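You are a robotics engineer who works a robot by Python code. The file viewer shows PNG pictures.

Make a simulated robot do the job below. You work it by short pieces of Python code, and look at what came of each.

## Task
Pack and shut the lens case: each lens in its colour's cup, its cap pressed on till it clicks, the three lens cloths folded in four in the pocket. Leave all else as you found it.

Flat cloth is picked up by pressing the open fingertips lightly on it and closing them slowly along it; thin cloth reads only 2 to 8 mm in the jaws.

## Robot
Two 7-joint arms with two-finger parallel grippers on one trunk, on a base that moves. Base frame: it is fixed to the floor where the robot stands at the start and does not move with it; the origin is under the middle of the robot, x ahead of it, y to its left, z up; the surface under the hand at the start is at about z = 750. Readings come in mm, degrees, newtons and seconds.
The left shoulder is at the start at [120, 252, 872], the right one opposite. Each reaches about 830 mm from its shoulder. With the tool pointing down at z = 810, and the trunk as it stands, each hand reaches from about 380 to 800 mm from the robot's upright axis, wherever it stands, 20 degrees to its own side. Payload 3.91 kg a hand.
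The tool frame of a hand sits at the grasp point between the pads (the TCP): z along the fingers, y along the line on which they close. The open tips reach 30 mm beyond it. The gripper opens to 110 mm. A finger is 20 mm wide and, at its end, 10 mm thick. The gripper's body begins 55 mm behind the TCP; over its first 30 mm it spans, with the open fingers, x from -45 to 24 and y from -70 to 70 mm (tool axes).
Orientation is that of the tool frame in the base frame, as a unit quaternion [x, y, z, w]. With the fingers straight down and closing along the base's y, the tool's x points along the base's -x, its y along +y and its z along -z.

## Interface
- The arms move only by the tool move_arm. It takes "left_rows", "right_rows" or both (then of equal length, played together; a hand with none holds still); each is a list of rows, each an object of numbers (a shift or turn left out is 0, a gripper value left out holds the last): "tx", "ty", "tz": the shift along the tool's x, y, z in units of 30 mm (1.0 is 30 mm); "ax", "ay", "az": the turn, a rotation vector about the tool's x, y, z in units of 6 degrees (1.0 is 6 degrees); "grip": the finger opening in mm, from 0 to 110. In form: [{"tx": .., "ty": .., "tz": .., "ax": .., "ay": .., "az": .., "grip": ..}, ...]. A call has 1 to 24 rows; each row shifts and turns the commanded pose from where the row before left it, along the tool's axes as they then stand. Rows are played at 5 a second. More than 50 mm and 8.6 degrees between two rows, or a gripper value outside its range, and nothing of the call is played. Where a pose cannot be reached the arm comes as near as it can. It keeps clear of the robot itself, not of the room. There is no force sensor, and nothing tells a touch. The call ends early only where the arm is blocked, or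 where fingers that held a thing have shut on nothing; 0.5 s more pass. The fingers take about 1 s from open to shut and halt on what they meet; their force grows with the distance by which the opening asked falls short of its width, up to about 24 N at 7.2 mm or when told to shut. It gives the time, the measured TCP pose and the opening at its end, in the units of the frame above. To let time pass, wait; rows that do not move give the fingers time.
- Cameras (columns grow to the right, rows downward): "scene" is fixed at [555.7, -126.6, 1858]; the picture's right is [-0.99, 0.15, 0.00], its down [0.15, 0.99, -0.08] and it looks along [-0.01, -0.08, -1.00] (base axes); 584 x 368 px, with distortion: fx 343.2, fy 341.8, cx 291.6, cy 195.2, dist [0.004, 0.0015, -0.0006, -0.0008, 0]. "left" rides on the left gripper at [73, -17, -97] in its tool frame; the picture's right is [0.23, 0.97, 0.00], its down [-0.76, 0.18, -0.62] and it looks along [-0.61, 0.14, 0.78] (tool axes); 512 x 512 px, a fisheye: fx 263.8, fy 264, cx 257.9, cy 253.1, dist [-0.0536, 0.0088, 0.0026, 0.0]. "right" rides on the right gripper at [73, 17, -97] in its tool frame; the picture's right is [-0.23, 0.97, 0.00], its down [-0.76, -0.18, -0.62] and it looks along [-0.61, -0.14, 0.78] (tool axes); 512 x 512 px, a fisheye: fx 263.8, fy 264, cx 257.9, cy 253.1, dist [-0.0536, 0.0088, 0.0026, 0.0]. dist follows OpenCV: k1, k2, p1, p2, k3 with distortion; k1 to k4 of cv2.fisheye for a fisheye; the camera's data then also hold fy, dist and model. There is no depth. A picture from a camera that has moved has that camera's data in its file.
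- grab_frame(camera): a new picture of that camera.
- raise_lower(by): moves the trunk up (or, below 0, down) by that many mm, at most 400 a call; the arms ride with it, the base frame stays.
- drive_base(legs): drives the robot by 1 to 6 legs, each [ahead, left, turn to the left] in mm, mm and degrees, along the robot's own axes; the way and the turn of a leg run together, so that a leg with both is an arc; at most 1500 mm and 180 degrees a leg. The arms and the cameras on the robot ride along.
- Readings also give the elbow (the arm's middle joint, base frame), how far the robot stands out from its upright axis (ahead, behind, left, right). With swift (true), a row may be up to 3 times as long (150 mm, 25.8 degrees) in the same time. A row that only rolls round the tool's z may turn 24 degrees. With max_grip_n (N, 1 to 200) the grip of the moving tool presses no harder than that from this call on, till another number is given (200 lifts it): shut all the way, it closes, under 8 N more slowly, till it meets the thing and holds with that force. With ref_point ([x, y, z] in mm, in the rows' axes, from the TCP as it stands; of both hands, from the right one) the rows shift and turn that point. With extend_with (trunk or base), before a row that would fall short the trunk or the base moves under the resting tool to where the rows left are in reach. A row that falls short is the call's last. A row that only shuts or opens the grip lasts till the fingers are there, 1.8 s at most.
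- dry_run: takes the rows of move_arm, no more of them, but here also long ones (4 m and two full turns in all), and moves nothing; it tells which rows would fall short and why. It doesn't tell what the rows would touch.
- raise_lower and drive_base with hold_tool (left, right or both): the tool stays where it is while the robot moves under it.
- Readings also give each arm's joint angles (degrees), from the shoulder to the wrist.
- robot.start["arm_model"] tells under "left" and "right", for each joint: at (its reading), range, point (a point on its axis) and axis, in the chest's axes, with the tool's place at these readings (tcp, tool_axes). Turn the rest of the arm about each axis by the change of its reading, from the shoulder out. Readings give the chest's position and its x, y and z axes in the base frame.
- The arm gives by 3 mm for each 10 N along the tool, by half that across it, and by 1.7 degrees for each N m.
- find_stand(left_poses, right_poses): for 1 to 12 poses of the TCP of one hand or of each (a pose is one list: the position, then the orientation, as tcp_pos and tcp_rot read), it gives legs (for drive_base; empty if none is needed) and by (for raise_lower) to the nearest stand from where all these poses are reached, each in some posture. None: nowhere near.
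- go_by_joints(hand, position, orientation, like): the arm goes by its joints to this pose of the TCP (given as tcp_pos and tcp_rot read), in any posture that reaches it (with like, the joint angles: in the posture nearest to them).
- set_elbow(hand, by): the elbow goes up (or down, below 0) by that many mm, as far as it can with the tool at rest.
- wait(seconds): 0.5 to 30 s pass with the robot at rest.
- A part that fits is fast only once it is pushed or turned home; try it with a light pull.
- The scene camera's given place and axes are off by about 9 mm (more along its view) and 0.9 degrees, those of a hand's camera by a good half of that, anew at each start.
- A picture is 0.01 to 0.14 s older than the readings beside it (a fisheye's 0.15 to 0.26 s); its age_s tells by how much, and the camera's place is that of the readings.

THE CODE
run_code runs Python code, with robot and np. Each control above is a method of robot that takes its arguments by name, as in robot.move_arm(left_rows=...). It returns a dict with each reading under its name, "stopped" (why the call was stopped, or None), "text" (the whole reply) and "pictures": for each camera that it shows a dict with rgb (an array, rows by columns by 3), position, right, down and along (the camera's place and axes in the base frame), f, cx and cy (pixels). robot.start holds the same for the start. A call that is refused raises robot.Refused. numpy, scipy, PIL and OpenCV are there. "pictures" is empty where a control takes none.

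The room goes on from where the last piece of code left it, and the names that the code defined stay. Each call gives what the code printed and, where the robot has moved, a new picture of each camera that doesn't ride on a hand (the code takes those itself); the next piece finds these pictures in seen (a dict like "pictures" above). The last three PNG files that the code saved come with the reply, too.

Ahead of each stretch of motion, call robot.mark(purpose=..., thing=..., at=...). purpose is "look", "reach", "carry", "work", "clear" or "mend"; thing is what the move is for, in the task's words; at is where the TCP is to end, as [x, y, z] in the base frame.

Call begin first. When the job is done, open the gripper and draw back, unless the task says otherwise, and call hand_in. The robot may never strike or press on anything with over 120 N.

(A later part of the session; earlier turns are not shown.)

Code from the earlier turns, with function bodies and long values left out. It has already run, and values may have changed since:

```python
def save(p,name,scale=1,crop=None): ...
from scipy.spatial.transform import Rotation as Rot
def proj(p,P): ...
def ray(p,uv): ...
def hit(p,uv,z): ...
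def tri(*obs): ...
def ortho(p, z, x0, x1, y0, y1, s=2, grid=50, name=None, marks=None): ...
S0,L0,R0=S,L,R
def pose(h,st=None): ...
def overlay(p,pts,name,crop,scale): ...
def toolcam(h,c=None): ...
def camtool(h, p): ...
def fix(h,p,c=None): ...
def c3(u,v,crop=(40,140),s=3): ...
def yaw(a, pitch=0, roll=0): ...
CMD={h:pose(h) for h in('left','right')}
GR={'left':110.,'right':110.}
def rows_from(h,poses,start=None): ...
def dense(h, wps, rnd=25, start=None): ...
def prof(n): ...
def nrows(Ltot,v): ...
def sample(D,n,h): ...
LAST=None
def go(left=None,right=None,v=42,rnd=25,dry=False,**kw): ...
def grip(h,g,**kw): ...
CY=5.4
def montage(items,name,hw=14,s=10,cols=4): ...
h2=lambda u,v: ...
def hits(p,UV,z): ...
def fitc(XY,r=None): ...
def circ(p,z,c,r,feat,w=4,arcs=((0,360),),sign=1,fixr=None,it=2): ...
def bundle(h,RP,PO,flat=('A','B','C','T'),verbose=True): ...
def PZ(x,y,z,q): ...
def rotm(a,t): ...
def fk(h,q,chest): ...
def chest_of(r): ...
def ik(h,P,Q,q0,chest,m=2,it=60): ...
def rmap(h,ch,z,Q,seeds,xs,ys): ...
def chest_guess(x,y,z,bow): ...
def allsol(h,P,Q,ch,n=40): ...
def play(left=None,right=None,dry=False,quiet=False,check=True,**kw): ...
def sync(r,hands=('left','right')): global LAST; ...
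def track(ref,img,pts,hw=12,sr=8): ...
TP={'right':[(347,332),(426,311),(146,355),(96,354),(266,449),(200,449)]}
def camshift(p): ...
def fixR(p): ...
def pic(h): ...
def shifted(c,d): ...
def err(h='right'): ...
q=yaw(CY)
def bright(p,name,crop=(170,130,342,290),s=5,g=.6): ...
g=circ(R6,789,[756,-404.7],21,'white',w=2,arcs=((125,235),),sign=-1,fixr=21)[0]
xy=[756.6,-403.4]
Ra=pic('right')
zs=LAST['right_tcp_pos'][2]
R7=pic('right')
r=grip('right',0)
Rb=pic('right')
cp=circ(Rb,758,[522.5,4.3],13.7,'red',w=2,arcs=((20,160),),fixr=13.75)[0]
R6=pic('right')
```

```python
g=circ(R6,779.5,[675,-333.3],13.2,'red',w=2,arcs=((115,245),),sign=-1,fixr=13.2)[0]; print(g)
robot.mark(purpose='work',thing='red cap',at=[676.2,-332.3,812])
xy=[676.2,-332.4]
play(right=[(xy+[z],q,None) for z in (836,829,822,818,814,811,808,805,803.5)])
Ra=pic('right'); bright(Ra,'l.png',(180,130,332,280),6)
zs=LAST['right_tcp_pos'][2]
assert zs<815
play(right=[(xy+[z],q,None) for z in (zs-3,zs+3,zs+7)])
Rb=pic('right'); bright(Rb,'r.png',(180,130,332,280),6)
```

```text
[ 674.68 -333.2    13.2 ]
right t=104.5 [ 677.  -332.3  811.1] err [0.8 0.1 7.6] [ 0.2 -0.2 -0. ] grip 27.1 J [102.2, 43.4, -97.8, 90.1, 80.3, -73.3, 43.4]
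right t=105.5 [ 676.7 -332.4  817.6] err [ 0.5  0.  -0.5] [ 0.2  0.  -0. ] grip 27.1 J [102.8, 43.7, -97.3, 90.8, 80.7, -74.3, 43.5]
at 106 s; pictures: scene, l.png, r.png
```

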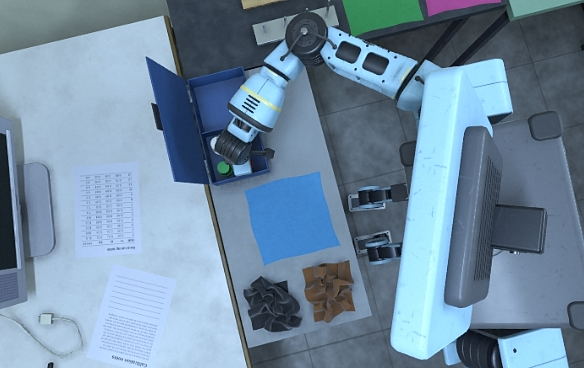

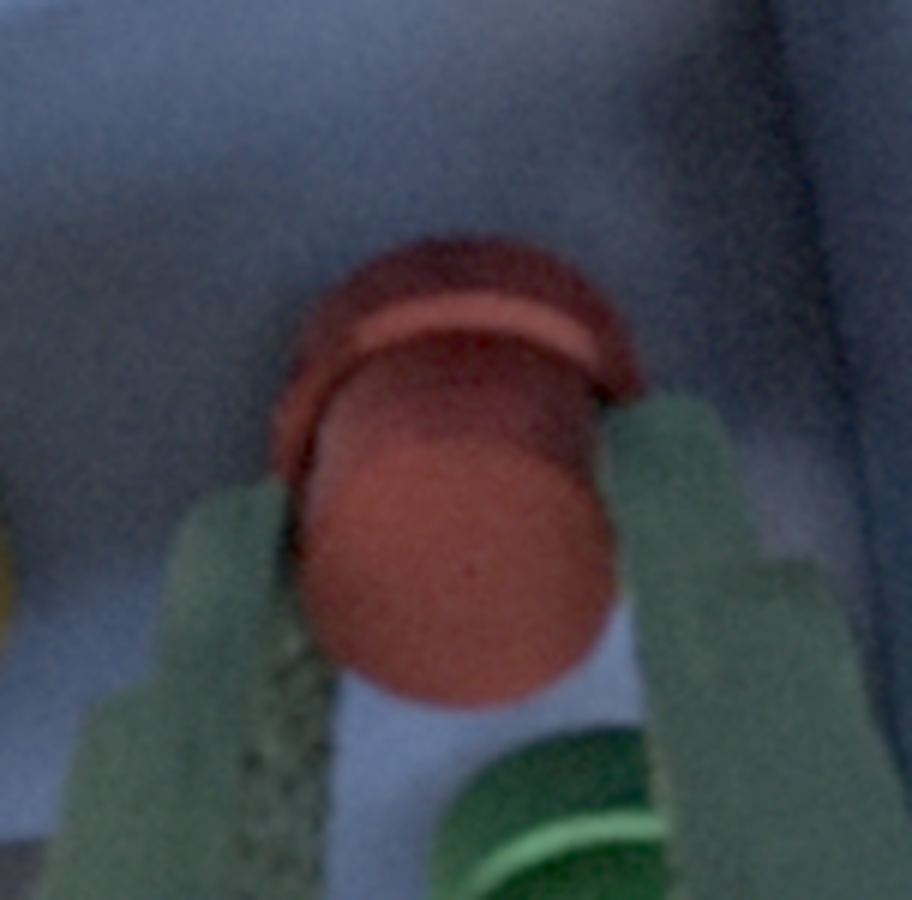

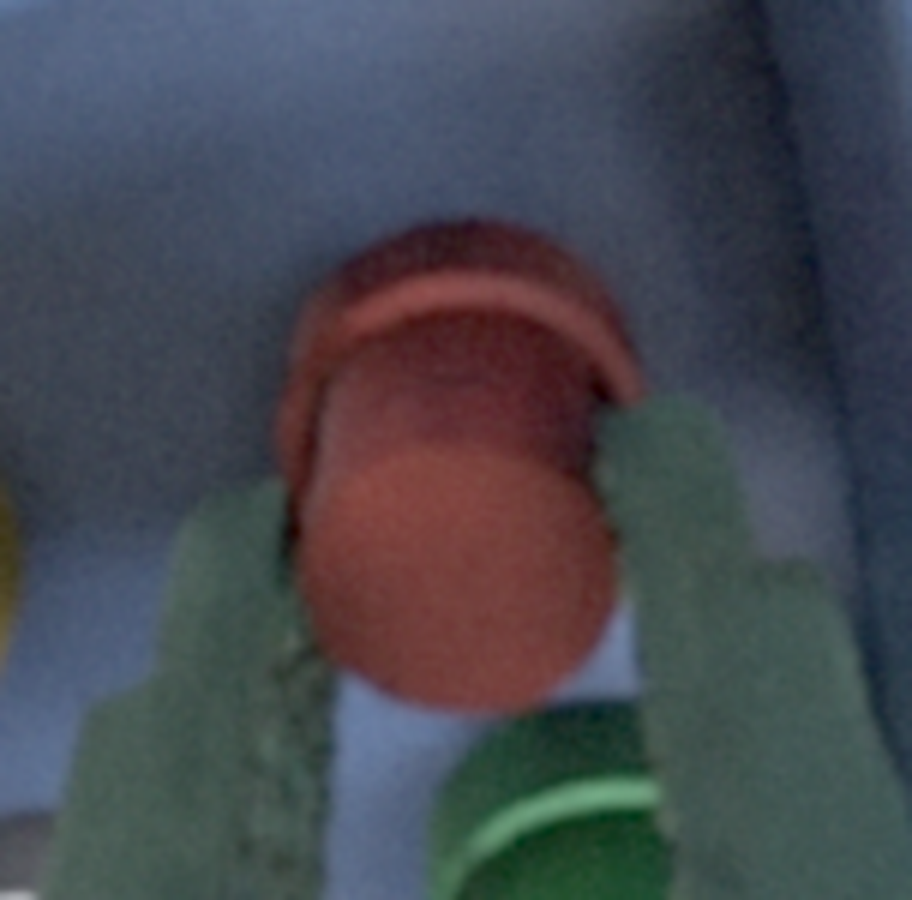

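```python
play(right=[(xy+[z],q,None) for z in (814,810.8)]+[(xy+[810.8],q,39)])
robot.mark(purpose='reach',thing='blue lens cloth',at=[463,-262,778])
go(right=[([674,-332,878],),([560,-290,885],yaw(55),28),([463,-262,825],yaw(97))],
   left=[([520,150,940],yaw(-35),28),([440,-20,860],yaw(-78)),([437,-47,825],yaw(-83))],v=44)
Rr=pic('right'); Ll=pic('left'); save(Rr,'r.png',2); save(Ll,'l.png',2)
```

```text
right t=106.4 [ 675.8 -332.7  810. ] err [-0.4 -0.3 -0.8] [ 0.  0. -0.] grip 38.9 J [102.0, 43.5, -97.5, 90.5, 80.0, -73.7, 43.6]
left t=110.1 [436.6 -47.  826.3] err [-0.4  0.   1.3] [ 0.2 -0.1 -0.1] grip 27.7 J [106.4, 14.9, -110.0, 125.0, -110.0, 77.4, -149.3]
right t=110.1 [ 463.2 -262.3  824.4] err [ 0.2 -0.3 -0.6] [-0.1 -0.2 -0. ] grip 27.9 J [103.5, 48.7, -108.9, 135.5, 64.2, -76.9, -5.8]
at 110 s; pictures: scene, r.png, l.png
```

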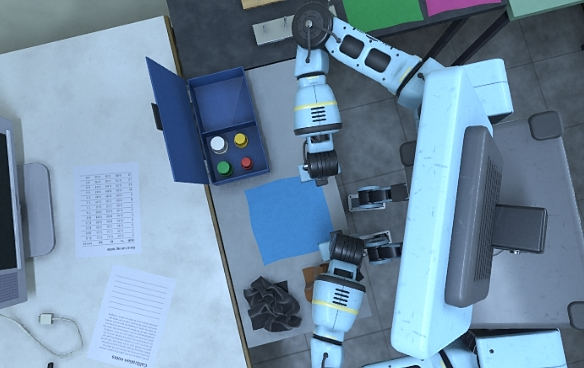

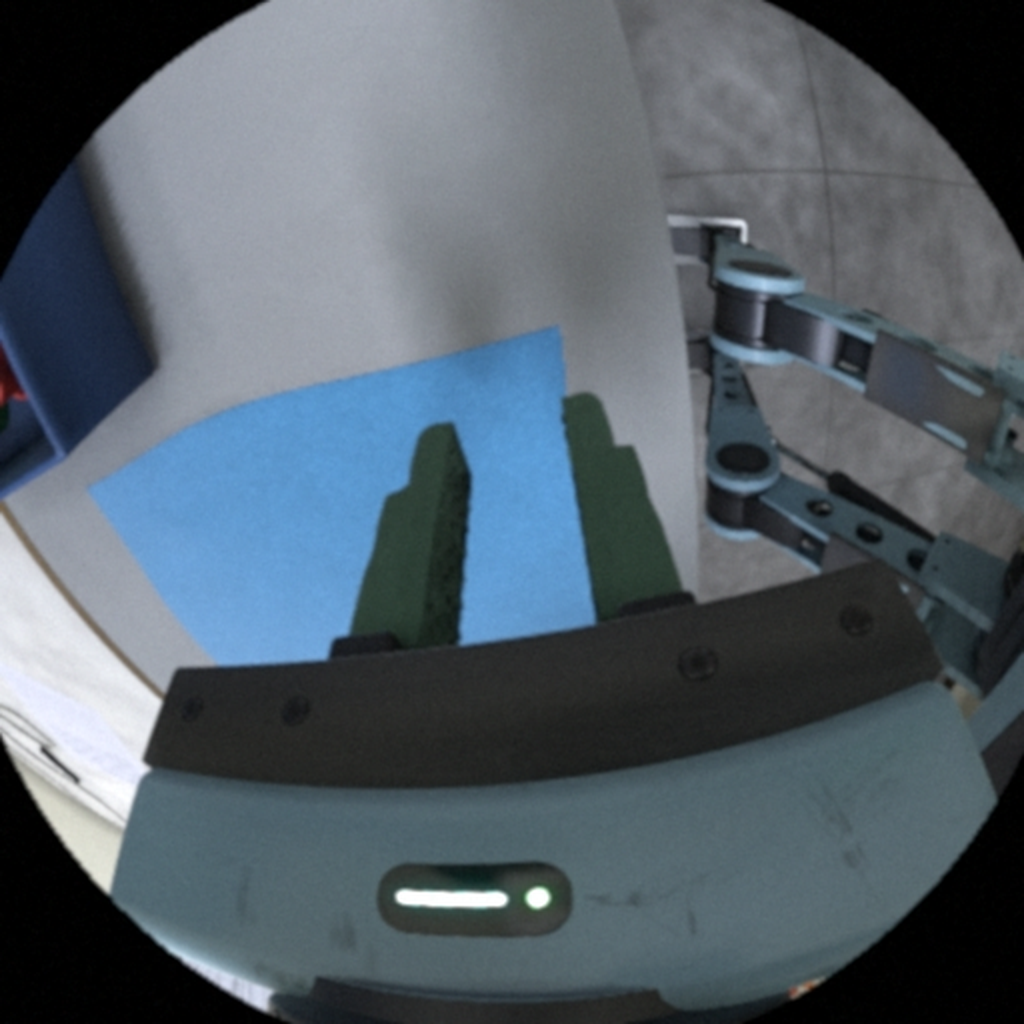

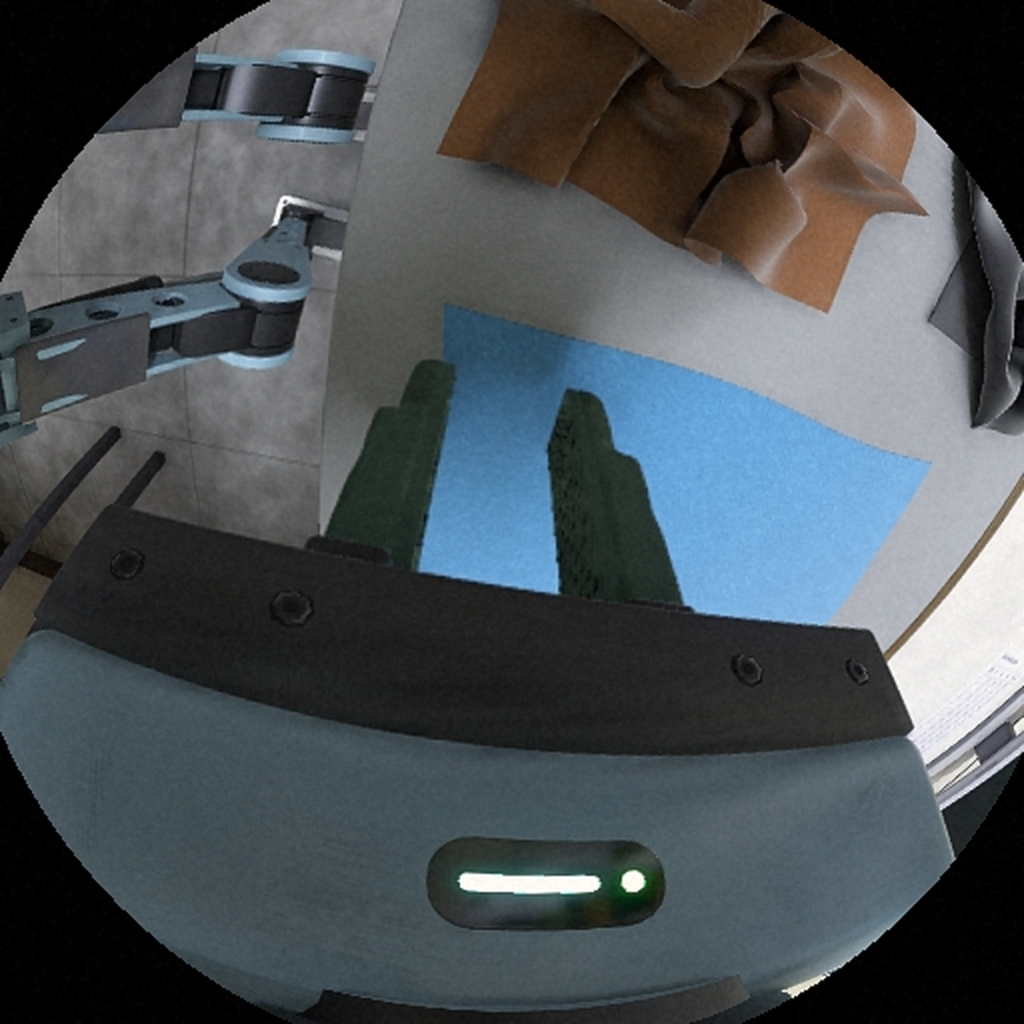

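```python
TP['left']=[(146,303),(63,282),(374,334),(428,335),(316,440),(232,440)]
print(track(L0['rgb'],Ll['rgb'],TP['left']).round(1))
t=toolcam('left'); print([proj(t,P).round(1)*2+1 for P in([10,-13.85,30],[10,13.85,30],[-10,13.85,30],[-10,-13.85,30])])
for z in (745,748,751):
    print(z,'L',[hit(Ll,h2(*uv),z)[:2].round(1) for uv in((444,303),(932,463),(437,153),(828,312),(930,320))],'R',[hit(Rr,h2(*uv),z)[:2].round(1) for uv in((559,324),(87,488))])
ortho(Ll,748,370,720,-200,120,3,grid=20,name='l.png'); ortho(Rr,748,370,720,-340,-100,3,grid=20,name='r.png')
ch=chest_of(LAST)
for ya in(-83,-70,-60):
  for pt in (0,-20):
    Q=Rot.from_euler('y',-pt,degrees=True)*yaw(ya)
    print(ya,pt,Q.apply([0,0,1]).round(2),ik('left',np.array([650,-20,783.]),Q,LAST['left_joint angles'],ch))
```

```text
[[-0.3  0.2  0.3]
 [-0.3  0.   0.6]
 [-0.6  0.   0.6]
 [ 0.2 -0.3  0.7]
 [-0.6 -0.1  1. ]
 [-0.7 -0.   1. ]]
[array([458. , 365.2]), array([563.2, 387.4]), array([543.4, 450. ]), array([445.2, 430.6])]
745 L [array([412.6, -40.2]), array([661.4, -12.1]), array([393.6,  10. ]), array([546.3,  16.8]), array([599.5,  44.5])] R [array([ 445.8, -277.6]), array([ 703.3, -239.8])]
748 L [array([412.6, -39.3]), array([657.2, -11.7]), array([394. ,  10.1]), array([544.1,  16.8]), array([596.4,  44. ])] R [array([ 446. , -278.6]), array([ 698.9, -241.5])]
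751 L [array([412.7, -38.3]), array([653.1, -11.2]), array([394.4,  10.2]), array([541.8,  16.7]), array([593.3,  43.5])] R [array([ 446.1, -279.6]), array([ 694.6, -243.2])]
-83 0 [ 0.  0. -1.] (array([ 130.50780177,    2.57695743, -145.        ,   92.19768897,
        -86.57828347,   36.39902869, -170.        ]), np.float64(53.61223836833263))
-83 -20 [-0.34  0.   -0.94] (array([ 108.52107214,   18.55615476, -111.25552427,   89.95607211,
        -97.83084899,   68.67263648, -170.        ]), np.float64(103.69683462112366))
-70 0 [ 0.  0. -1.] (array([ 114.5068929 ,   13.79460089, -121.2244117 ,   87.22720252,
        -94.37345658,   58.59183689, -170.        ]), np.float64(23.33459811527917))
-70 -20 [-0.34 -0.   -0.94] (array([ 103.72994592,   16.80421716, -104.92379262,   81.33122651,
        -91.31952811,   76.27720704, -170.        ]), np.float64(68.6693472031561))
-60 0 [ 0.  0. -1.] (array([ 103.85054431,   16.05489405, -106.13525302,   83.52646448,
        -99.11195937,   69.92625186, -169.36909524]), np.float64(0.009278287985957328))
-60 -20 [-0.34  0.   -0.94] (array([  95.9764523 ,   16.26296233,  -92.75451026,   74.58544505,
        -94.5908463 ,   85.63819989, -170.        ]), np.float64(50.37752487262064))
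at 110 s; pictures: l.png, r.png
```

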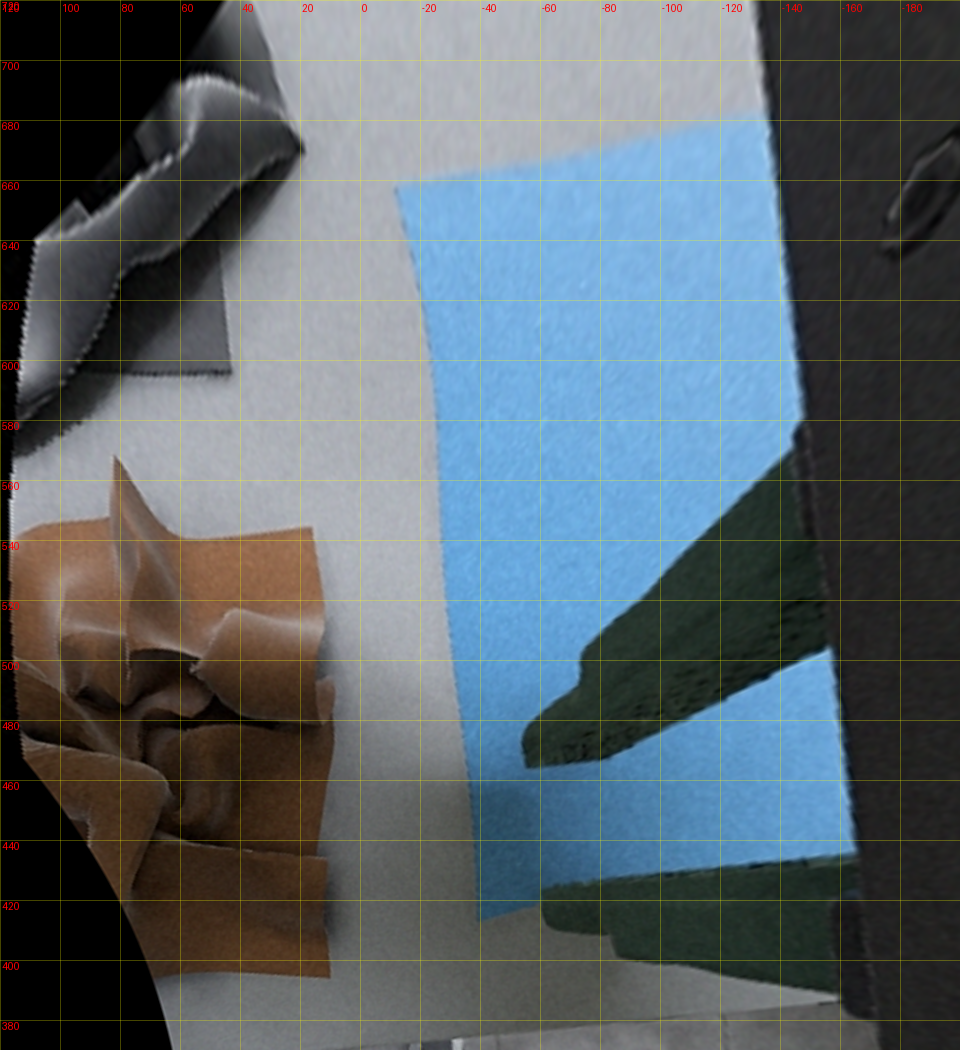

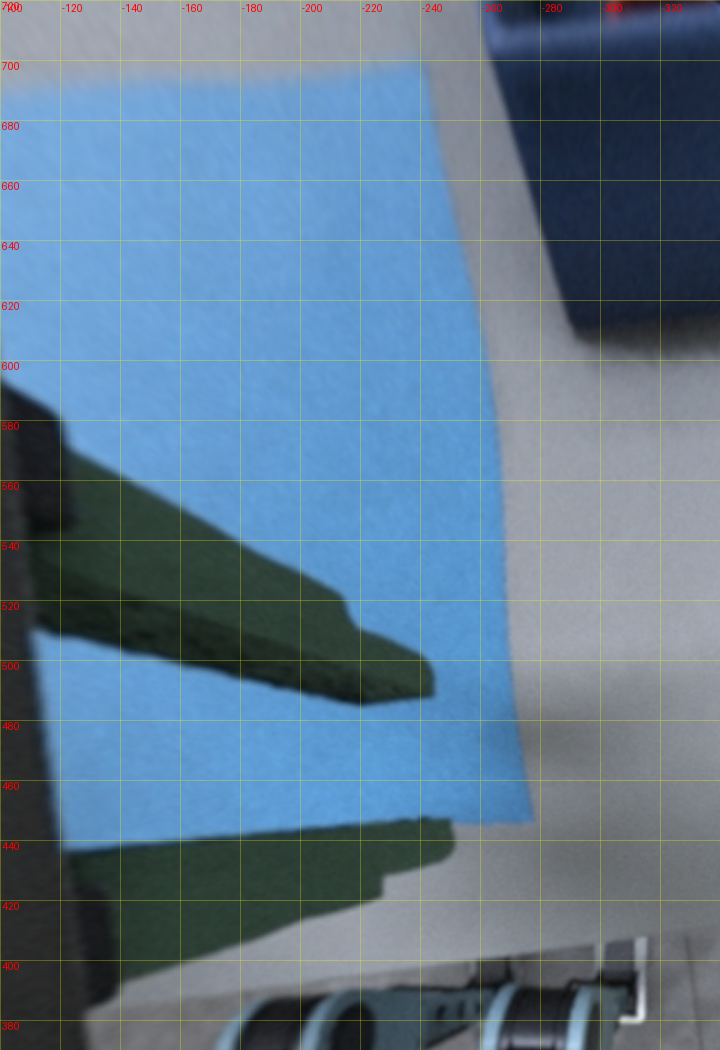

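```python
robot.mark(purpose='reach',thing='blue lens cloth',at=[437,-54,776])
n=9
Lp=[];Rp=[]
for i in range(1,n+1):
    f=i/n
    Lp.append(([437,-47-7*f,825],yaw(-83+180*f),None)); Rp.append((CMD['right'][0],yaw(97),None))
Lp=[([437,-47,825],yaw(-83+180*f),None) for f in np.linspace(0,1,9)[1:]]
play(left=Lp)
Ll=pic('left'); save(Ll,'l.png',2)
for z in (745,748,751): pass
ortho(Ll,748,370,720,-200,120,3,grid=20,name='r.png');
```

```text
left t=112.2 [437.1 -47.1 826.6] err [ 0.1 -0.1  1.6] [0.2 0.  0.3] grip 27.7 J [81.0, 18.8, -87.4, 124.8, -121.6, 100.9, 19.6]
at 112 s; pictures: scene, l.png, r.png
```

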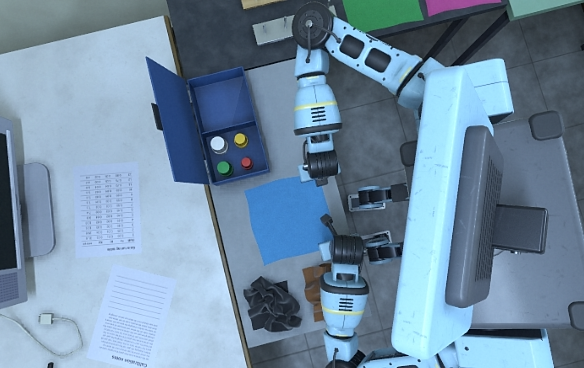

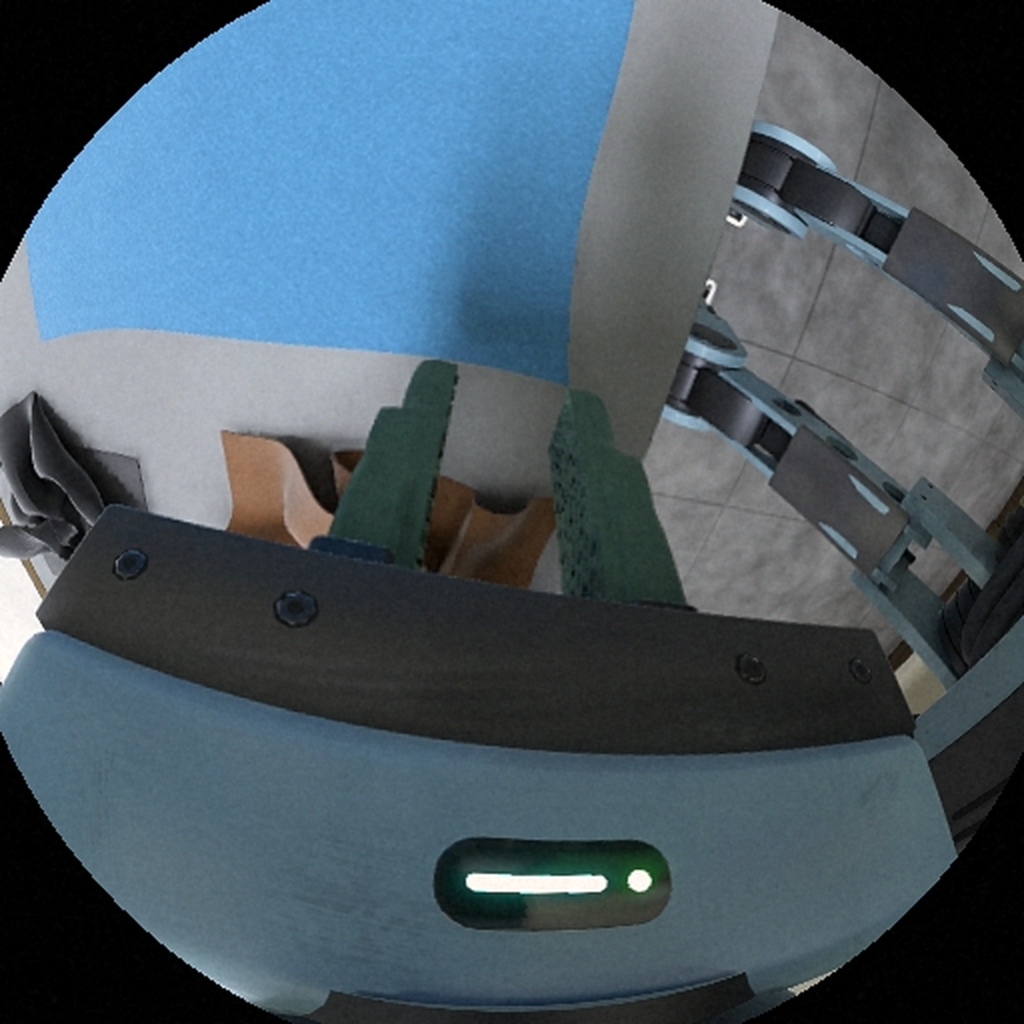

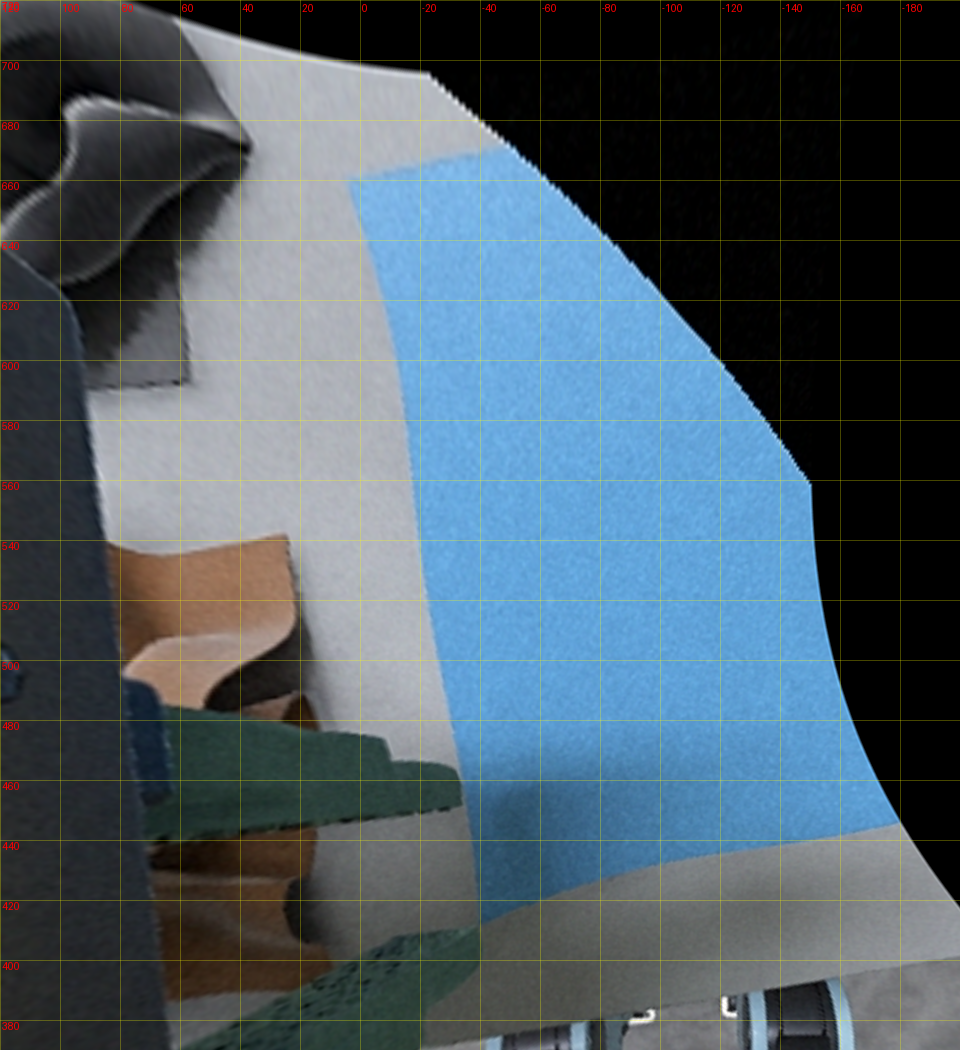

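```python
robot.mark(purpose='reach',thing='blue lens cloth',at=[466,-260,776])
go(left=[([437,-55,800],),([437,-55,776],)],right=[([466,-260,800],),([466,-260,776],)],v=12,rnd=6)
Rr=pic('right'); Ll=pic('left'); save(Rr,'r.png',4,(150,110,362,300)); save(Ll,'l.png',4,(150,110,362,300))
```

```text
left t=113.5 [436.9 -55.4 781. ] err [-0.1 -0.4  5. ] [ 0.1 -0.2 -0. ] grip 27.5 J [77.8, 18.1, -91.5, 119.2, -127.3, 95.8, 16.8]
right t=113.5 [ 465.9 -259.9  781.2] err [-0.1  0.1  5.2] [ 0.  -0.3 -0.1] grip 27.9 J [98.0, 46.7, -110.9, 130.0, 58.3, -73.4, -6.6]
at 114 s; pictures: scene, r.png, l.png
```

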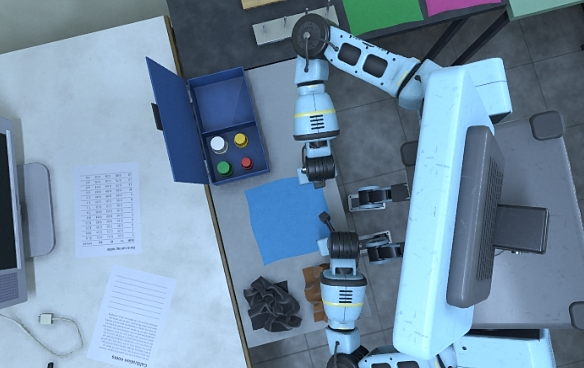

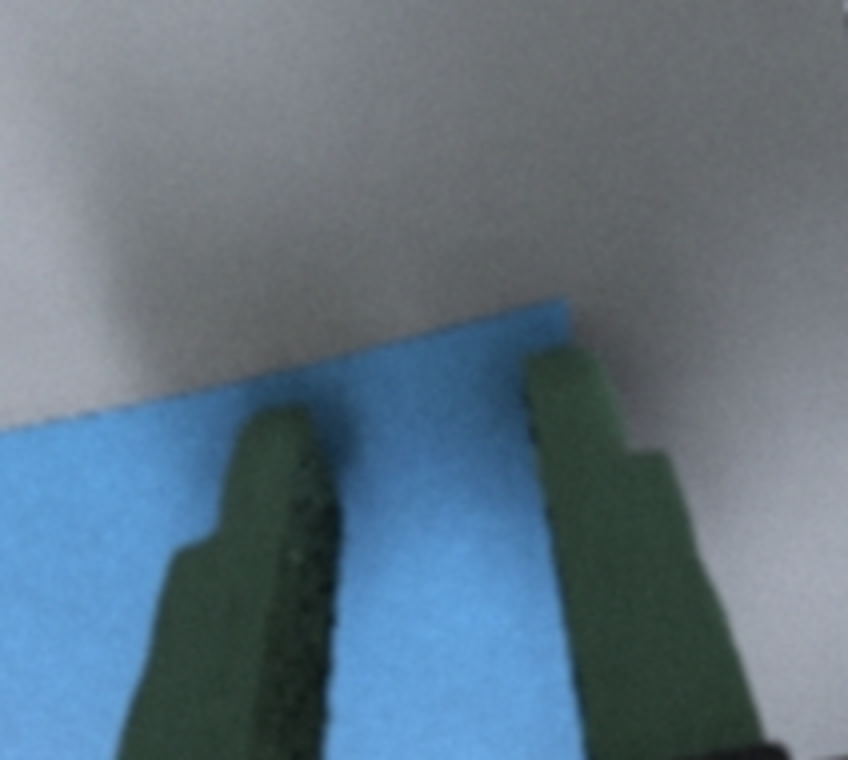

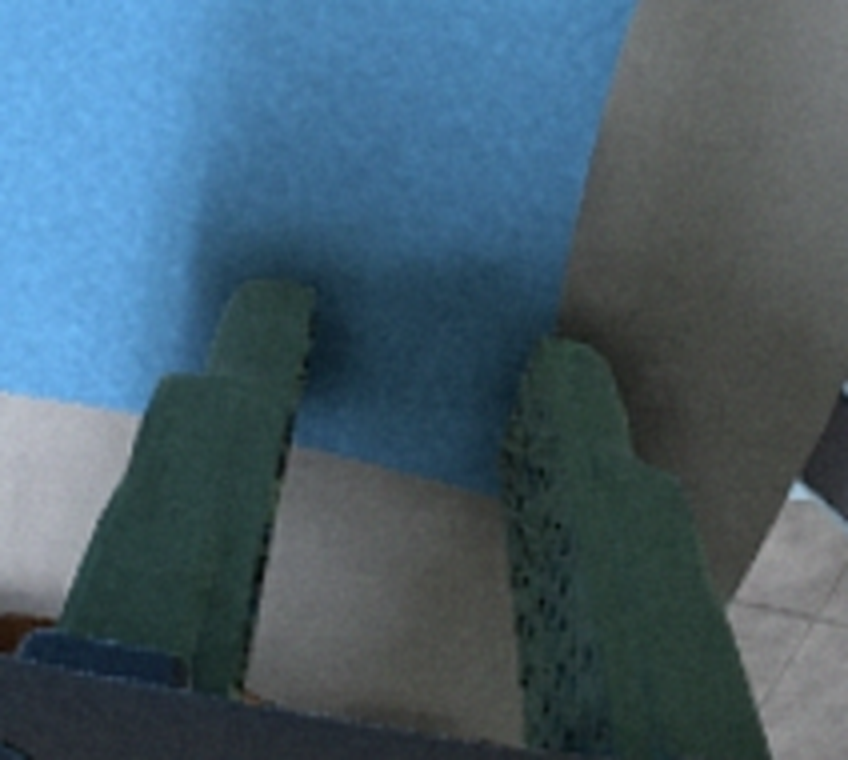

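```python
def closing(h,z,g0=None,step=4):
    g0=g0 or GR[h]; P,Q=CMD[h]; P=P.copy(); P[2]=z
    gs=list(np.arange(g0-step,11.9,-step))+[0]
    return [(P,Q,None)]+[(P,Q,float(g)) for g in gs]
robot.mark(purpose='work',thing='blue lens cloth',at=[466,-260,779])
play(left=closing('left',778.3),right=closing('right',779),max_grip_n=200)
Rr=pic('right'); Ll=pic('left'); save(Rr,'r.png',4,(150,110,362,300)); save(Ll,'l.png',4,(150,110,362,300))
```

```text
left t=120.0 [437.3 -57.  782.1] err [ 0.3 -2.   3.8] [-0.1 -0.5 -0. ] grip 6.8 J [77.9, 17.9, -91.5, 119.5, -127.5, 95.8, 17.0]
right t=120.0 [ 466.2 -259.9  781.3] err [0.2 0.1 2.3] [ 0.4 -0.4  0.2] grip 3.3 J [98.0, 46.9, -110.8, 130.2, 58.3, -73.2, -7.0]
at 120 s; pictures: scene, r.png, l.png
```

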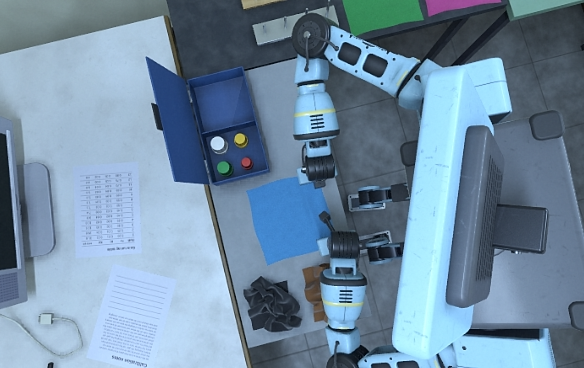

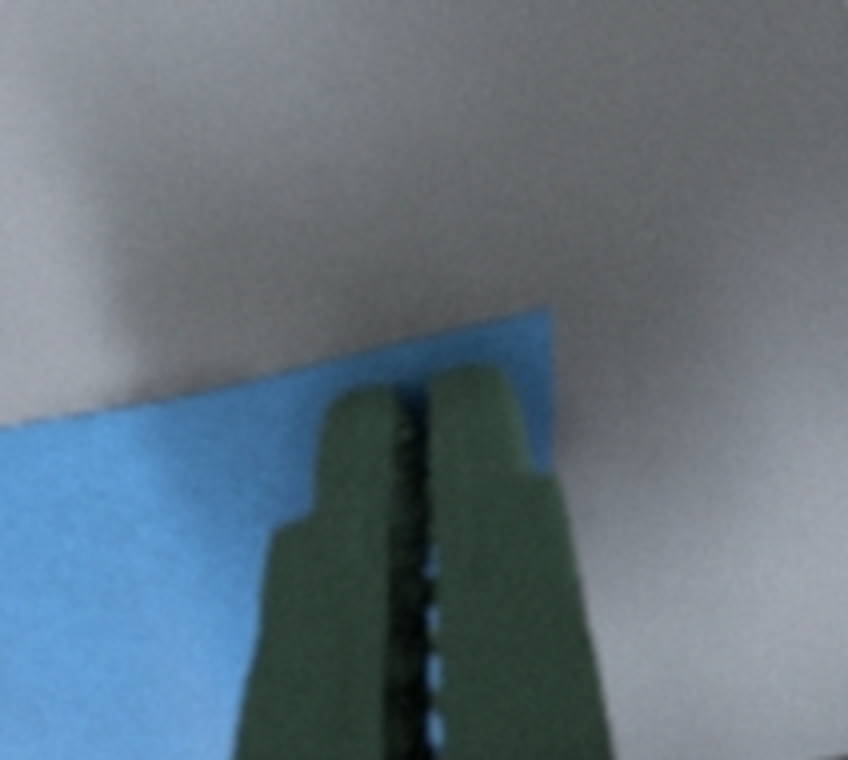

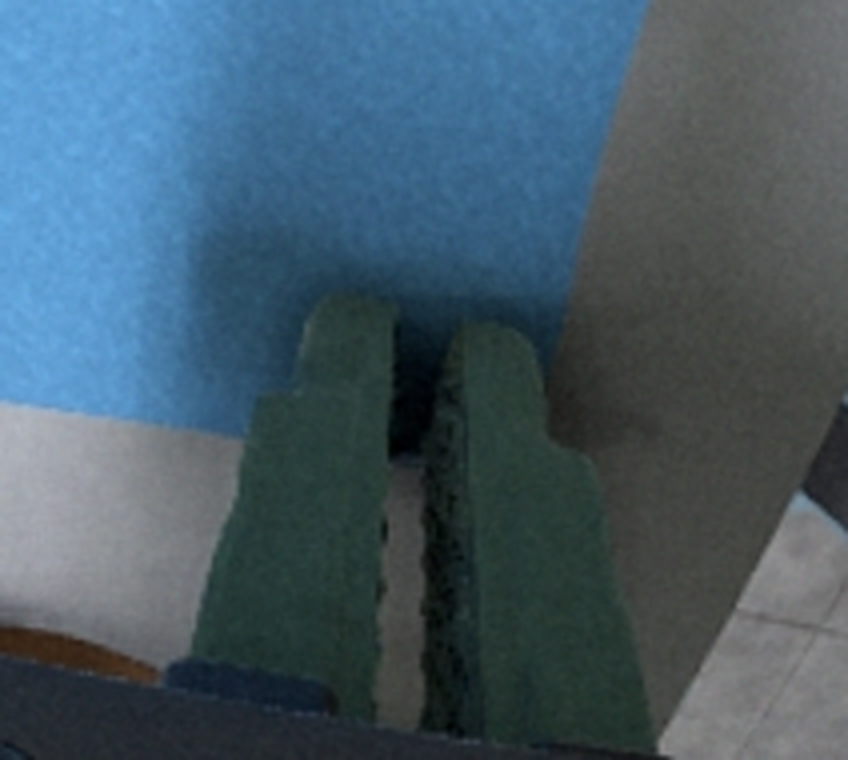

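```python
robot.mark(purpose='work',thing='blue lens cloth',at=[680,-235,786])
n7=np.array([np.cos(np.radians(7)),np.sin(np.radians(7)),0])
gl=np.array([437,-55,781.]); gr=np.array([466,-260,781.])
up=np.array([0,0,1.])
go(left=[(gl+5*n7+18*up,),(gl+45*n7+55*up,)],right=[(gr+5*n7+18*up,),(gr+45*n7+55*up,)],v=16,rnd=10)
Rr=pic('right'); Ll=pic('left'); save(Rr,'r.png',2); save(Ll,'l.png',2)
```

```text
STOPPED t: 121.0
left_tcp_pos: [447.4, -53.3, 804.5]
left_tcp_rot: [0.749, -0.663, 0.001, -0.003]
left_grip_width: 2.0
left_joint angles: [80.2, 18.2, -88.9, 120.8, -124.0, 98.2, 16.8]
left_elbow: [474.1, 252.0, 968.9]
right_tcp_pos: [476.6, -258.5, 802.4]
right_tcp_rot: [0.75, -0.661, 0.003, 0.0]
right_grip_width: 0.0
right_joint angles: [102.0, 46.6, -110.1, 130.9, 62.7, -74.7, -7.4]
right_elbow: [447.0, -550.1, 1088.0]
left joints allow a turn about the tool's z of: [210.0, -170.0]
right joints allow a turn about the tool's z of: [190.0, -180.0]
trunk travel left (down, up): [-417.0, 98.0]
robot x, y, heading: [148.7, -77.1, 0.0]
stands out: [400.0, 280.0, 390.0, 550.0]
chest position: [189.2, -75.4, 1163.0]
chest axes: [[0.9058, 0.0, -0.4238], [0.0, 1.0, 0.0], [0.4238, 0.0, 0.9058]]
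stopped in row 3 (right hand): the held thing left the tool; the commanded pose is now the measured one
left t=121.0 [447.4 -53.3 804.5] err [0. 0. 0.] [0. 0. 0.] grip 2.0 J [80.2, 18.2, -88.9, 120.8, -124.0, 98.2, 16.8]
right t=121.0 [ 476.6 -258.5  802.4] err [0. 0. 0.] [0. 0. 0.] grip 0.0 J [102.0, 46.6, -110.1, 130.9, 62.7, -74.7, -7.4]
at 121 s; pictures: scene, r.png, l.png
```

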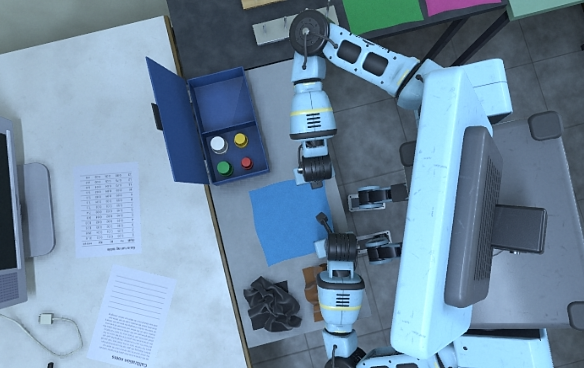

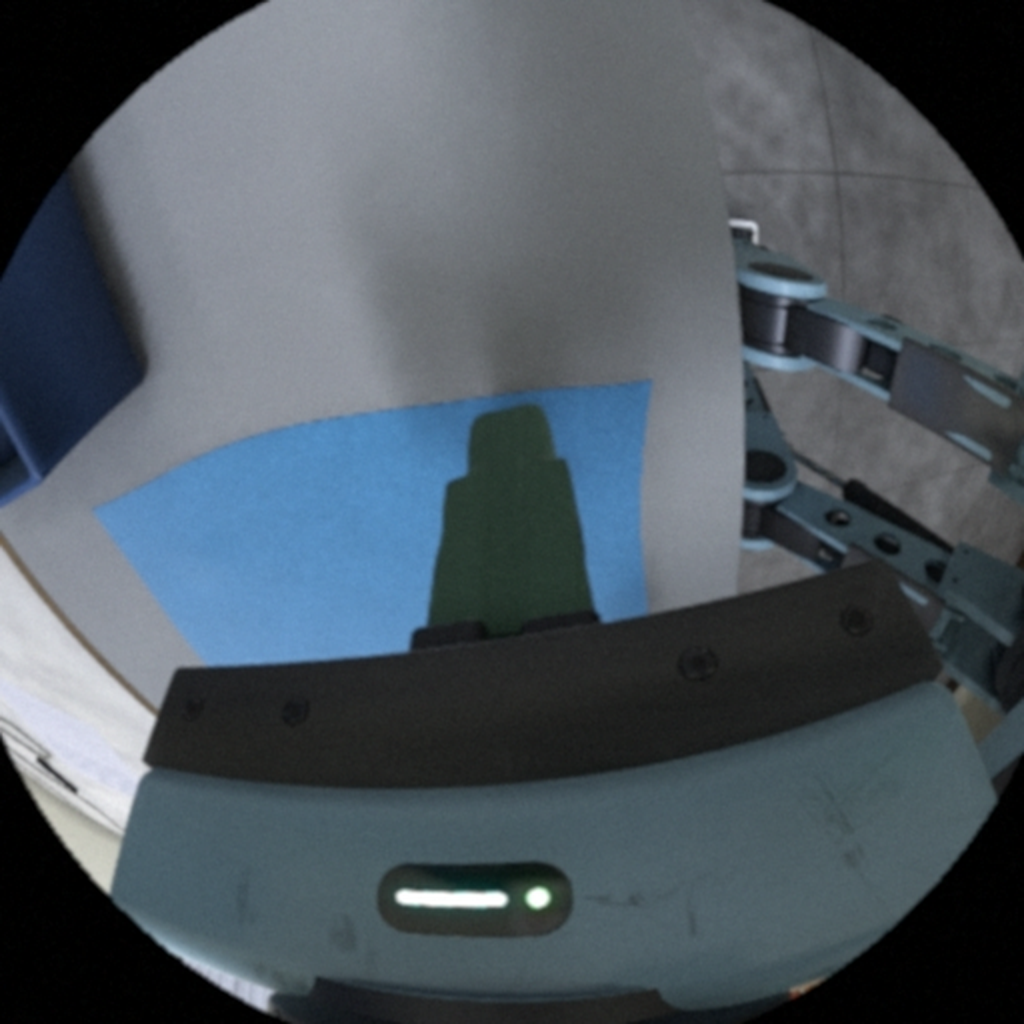

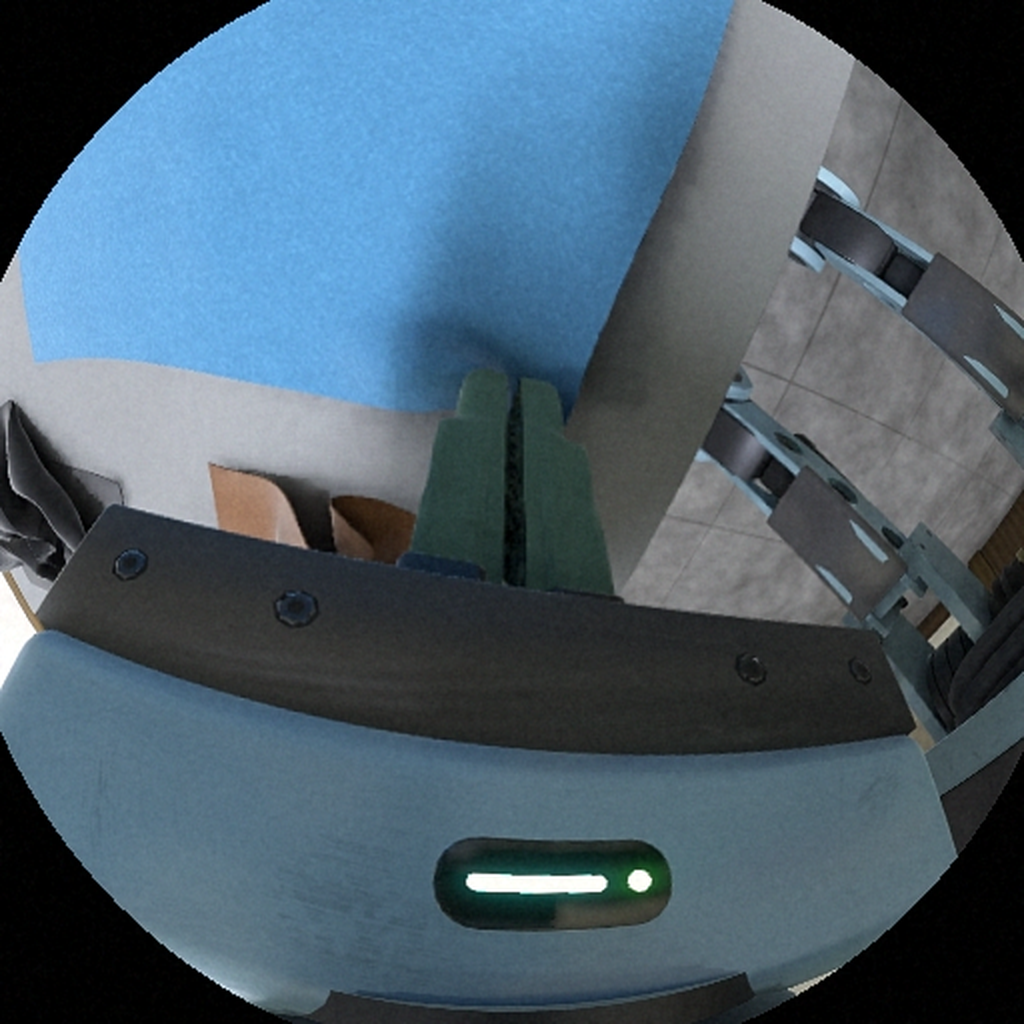

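```python
bright(Ll,'l.png',(170,110,350,260),6,.8); S4=pic('scene'); ortho(S4,750,380,740,-320,60,3,grid=20,name='s.png'); ortho(Rr,750,380,740,-320,-100,3,grid=20,name='r.png');
```

```text
at 121 s; pictures: l.png, s.png, r.png
```

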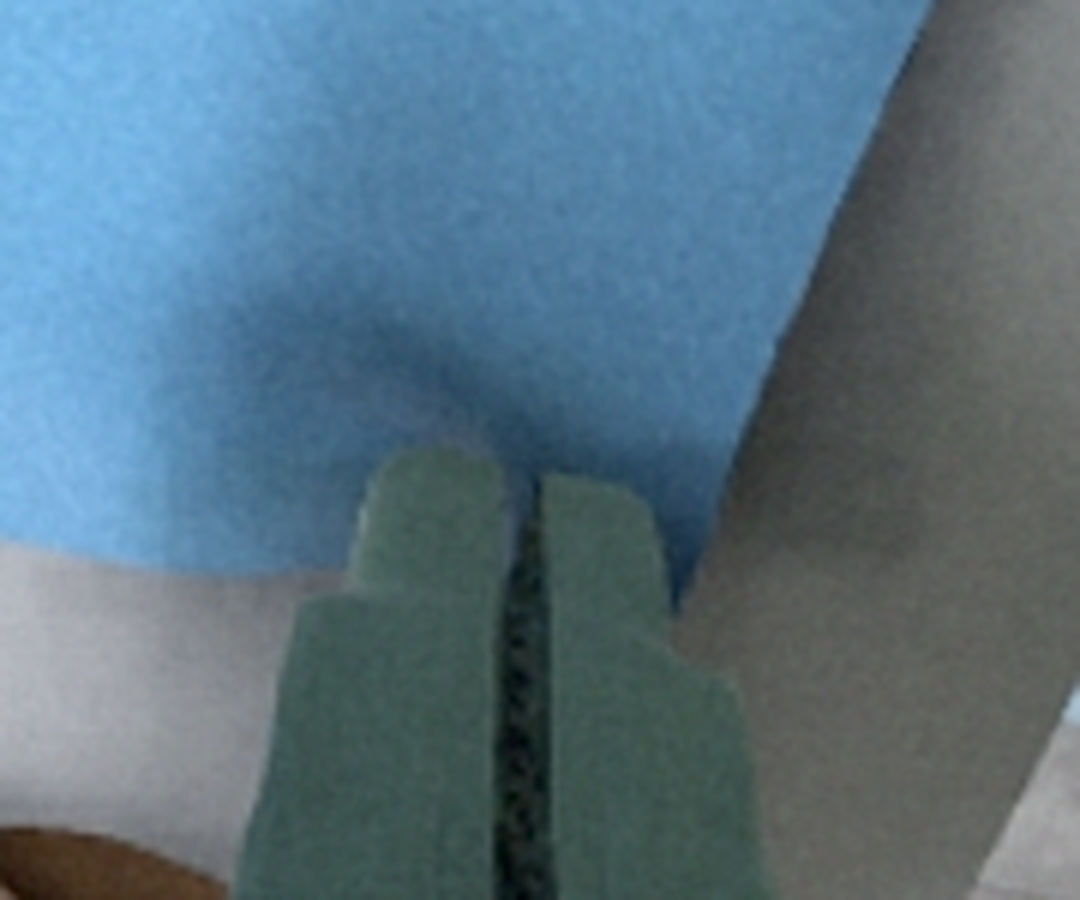

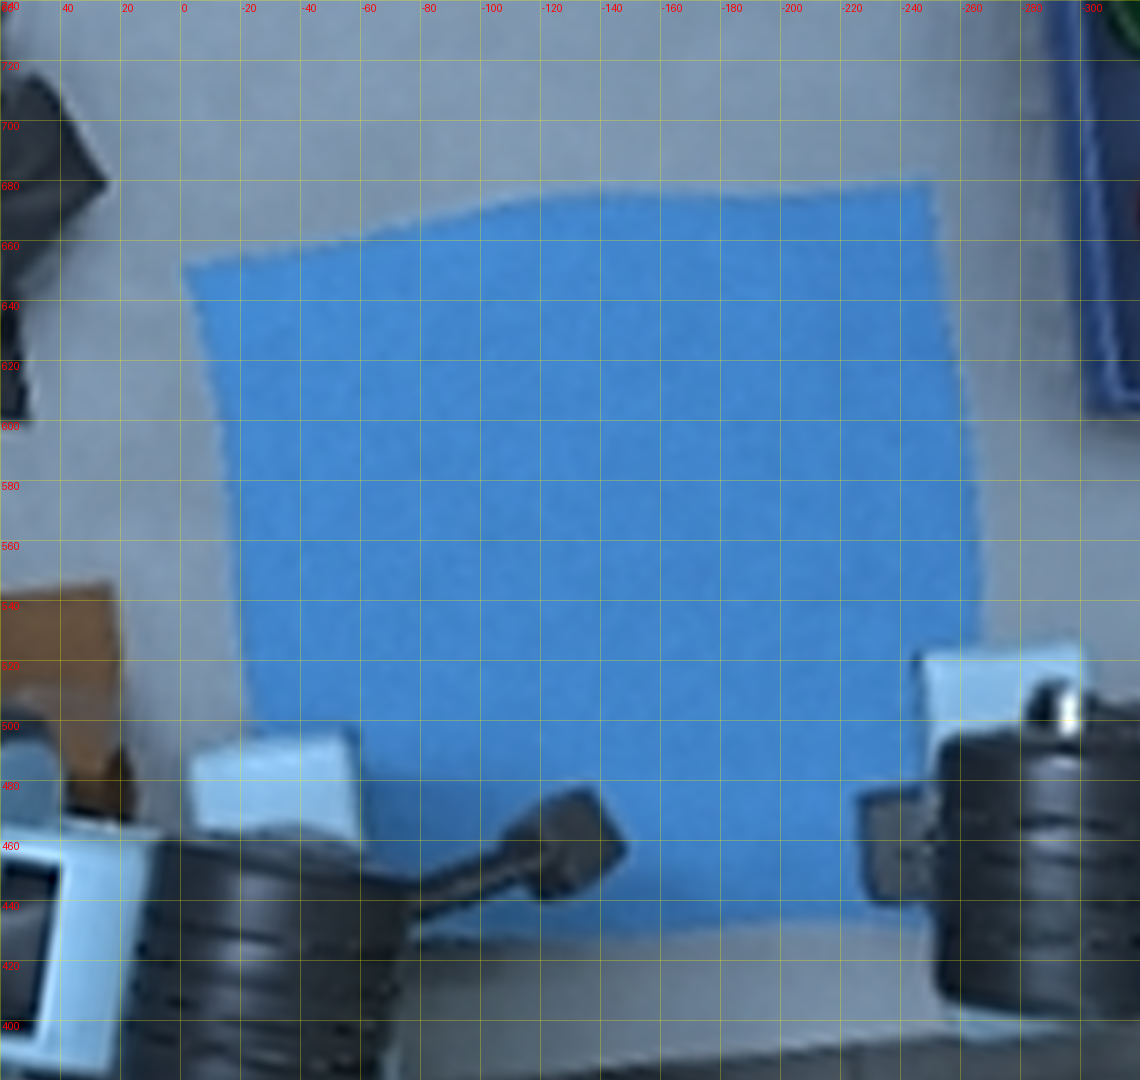

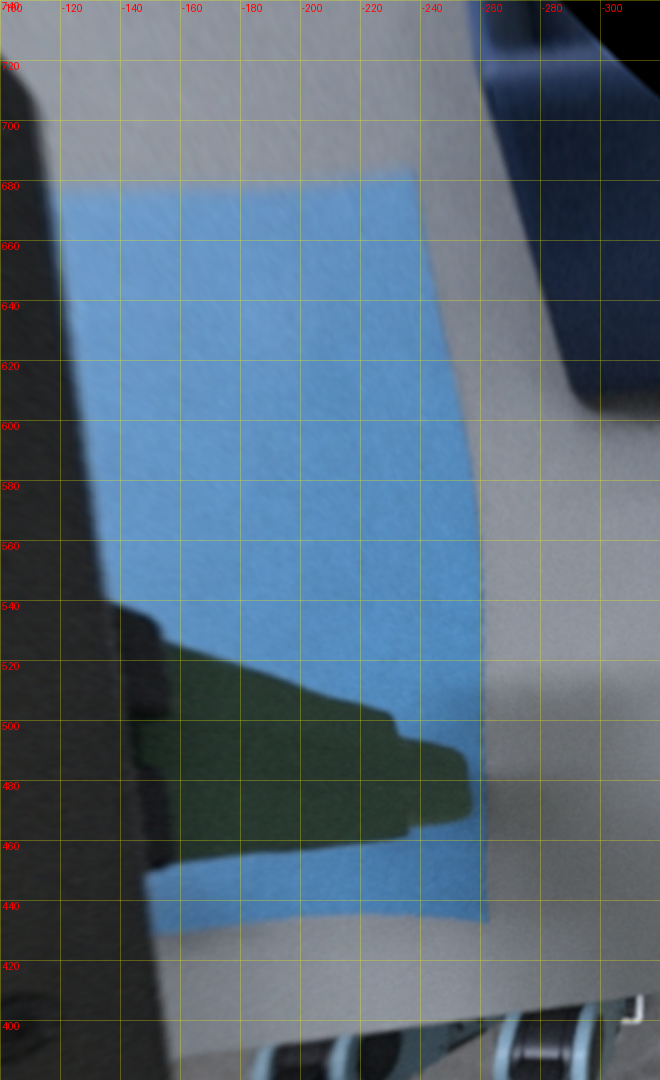

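```python
def closing(h,z,g0=None,step=4):
    g0=g0 or GR[h]; P,Q=CMD[h]; P=P.copy(); P[2]=z
    gs=list(np.arange(g0-step,11.9,-step))
    return [(P+[0,0,.25*(len(gs)-i)/len(gs)*2],Q,float(g)) for i,g in enumerate(gs)]+[(P,Q,0)]
CMD['left']=(CMD['left'][0],CMD['left'][1])
robot.mark(purpose='mend',thing='blue lens cloth',at=[463,-245,778])
play(right=[([472,-254,803],yaw(95),42),([465,-247,800],yaw(93),None),([463.5,-245,793],yaw(93),None),([463.5,-245,785],yaw(93),None),([463.5,-245,778],yaw(93),None)])
Rr=pic('right'); bright(Rr,'l.png',(150,110,362,300),4,.8)
play(right=closing('right',777.8))
Rr=pic('right'); bright(Rr,'r.png',(150,110,362,300),4,.8)
```

```text
right t=122.5 [ 463.1 -244.8  781.3] err [-0.4  0.2  3.3] [-0.2 -0.2 -0. ] grip 42.2 J [97.8, 43.7, -110.5, 129.9, 58.5, -74.8, -0.1]
right t=129.3 [ 464.  -244.3  781.2] err [0.5 0.7 3.4] [0.2 0.  0.2] grip 3.7 J [97.8, 43.8, -110.3, 129.8, 58.9, -74.5, -0.6]
at 129 s; pictures: scene, l.png, r.png
```

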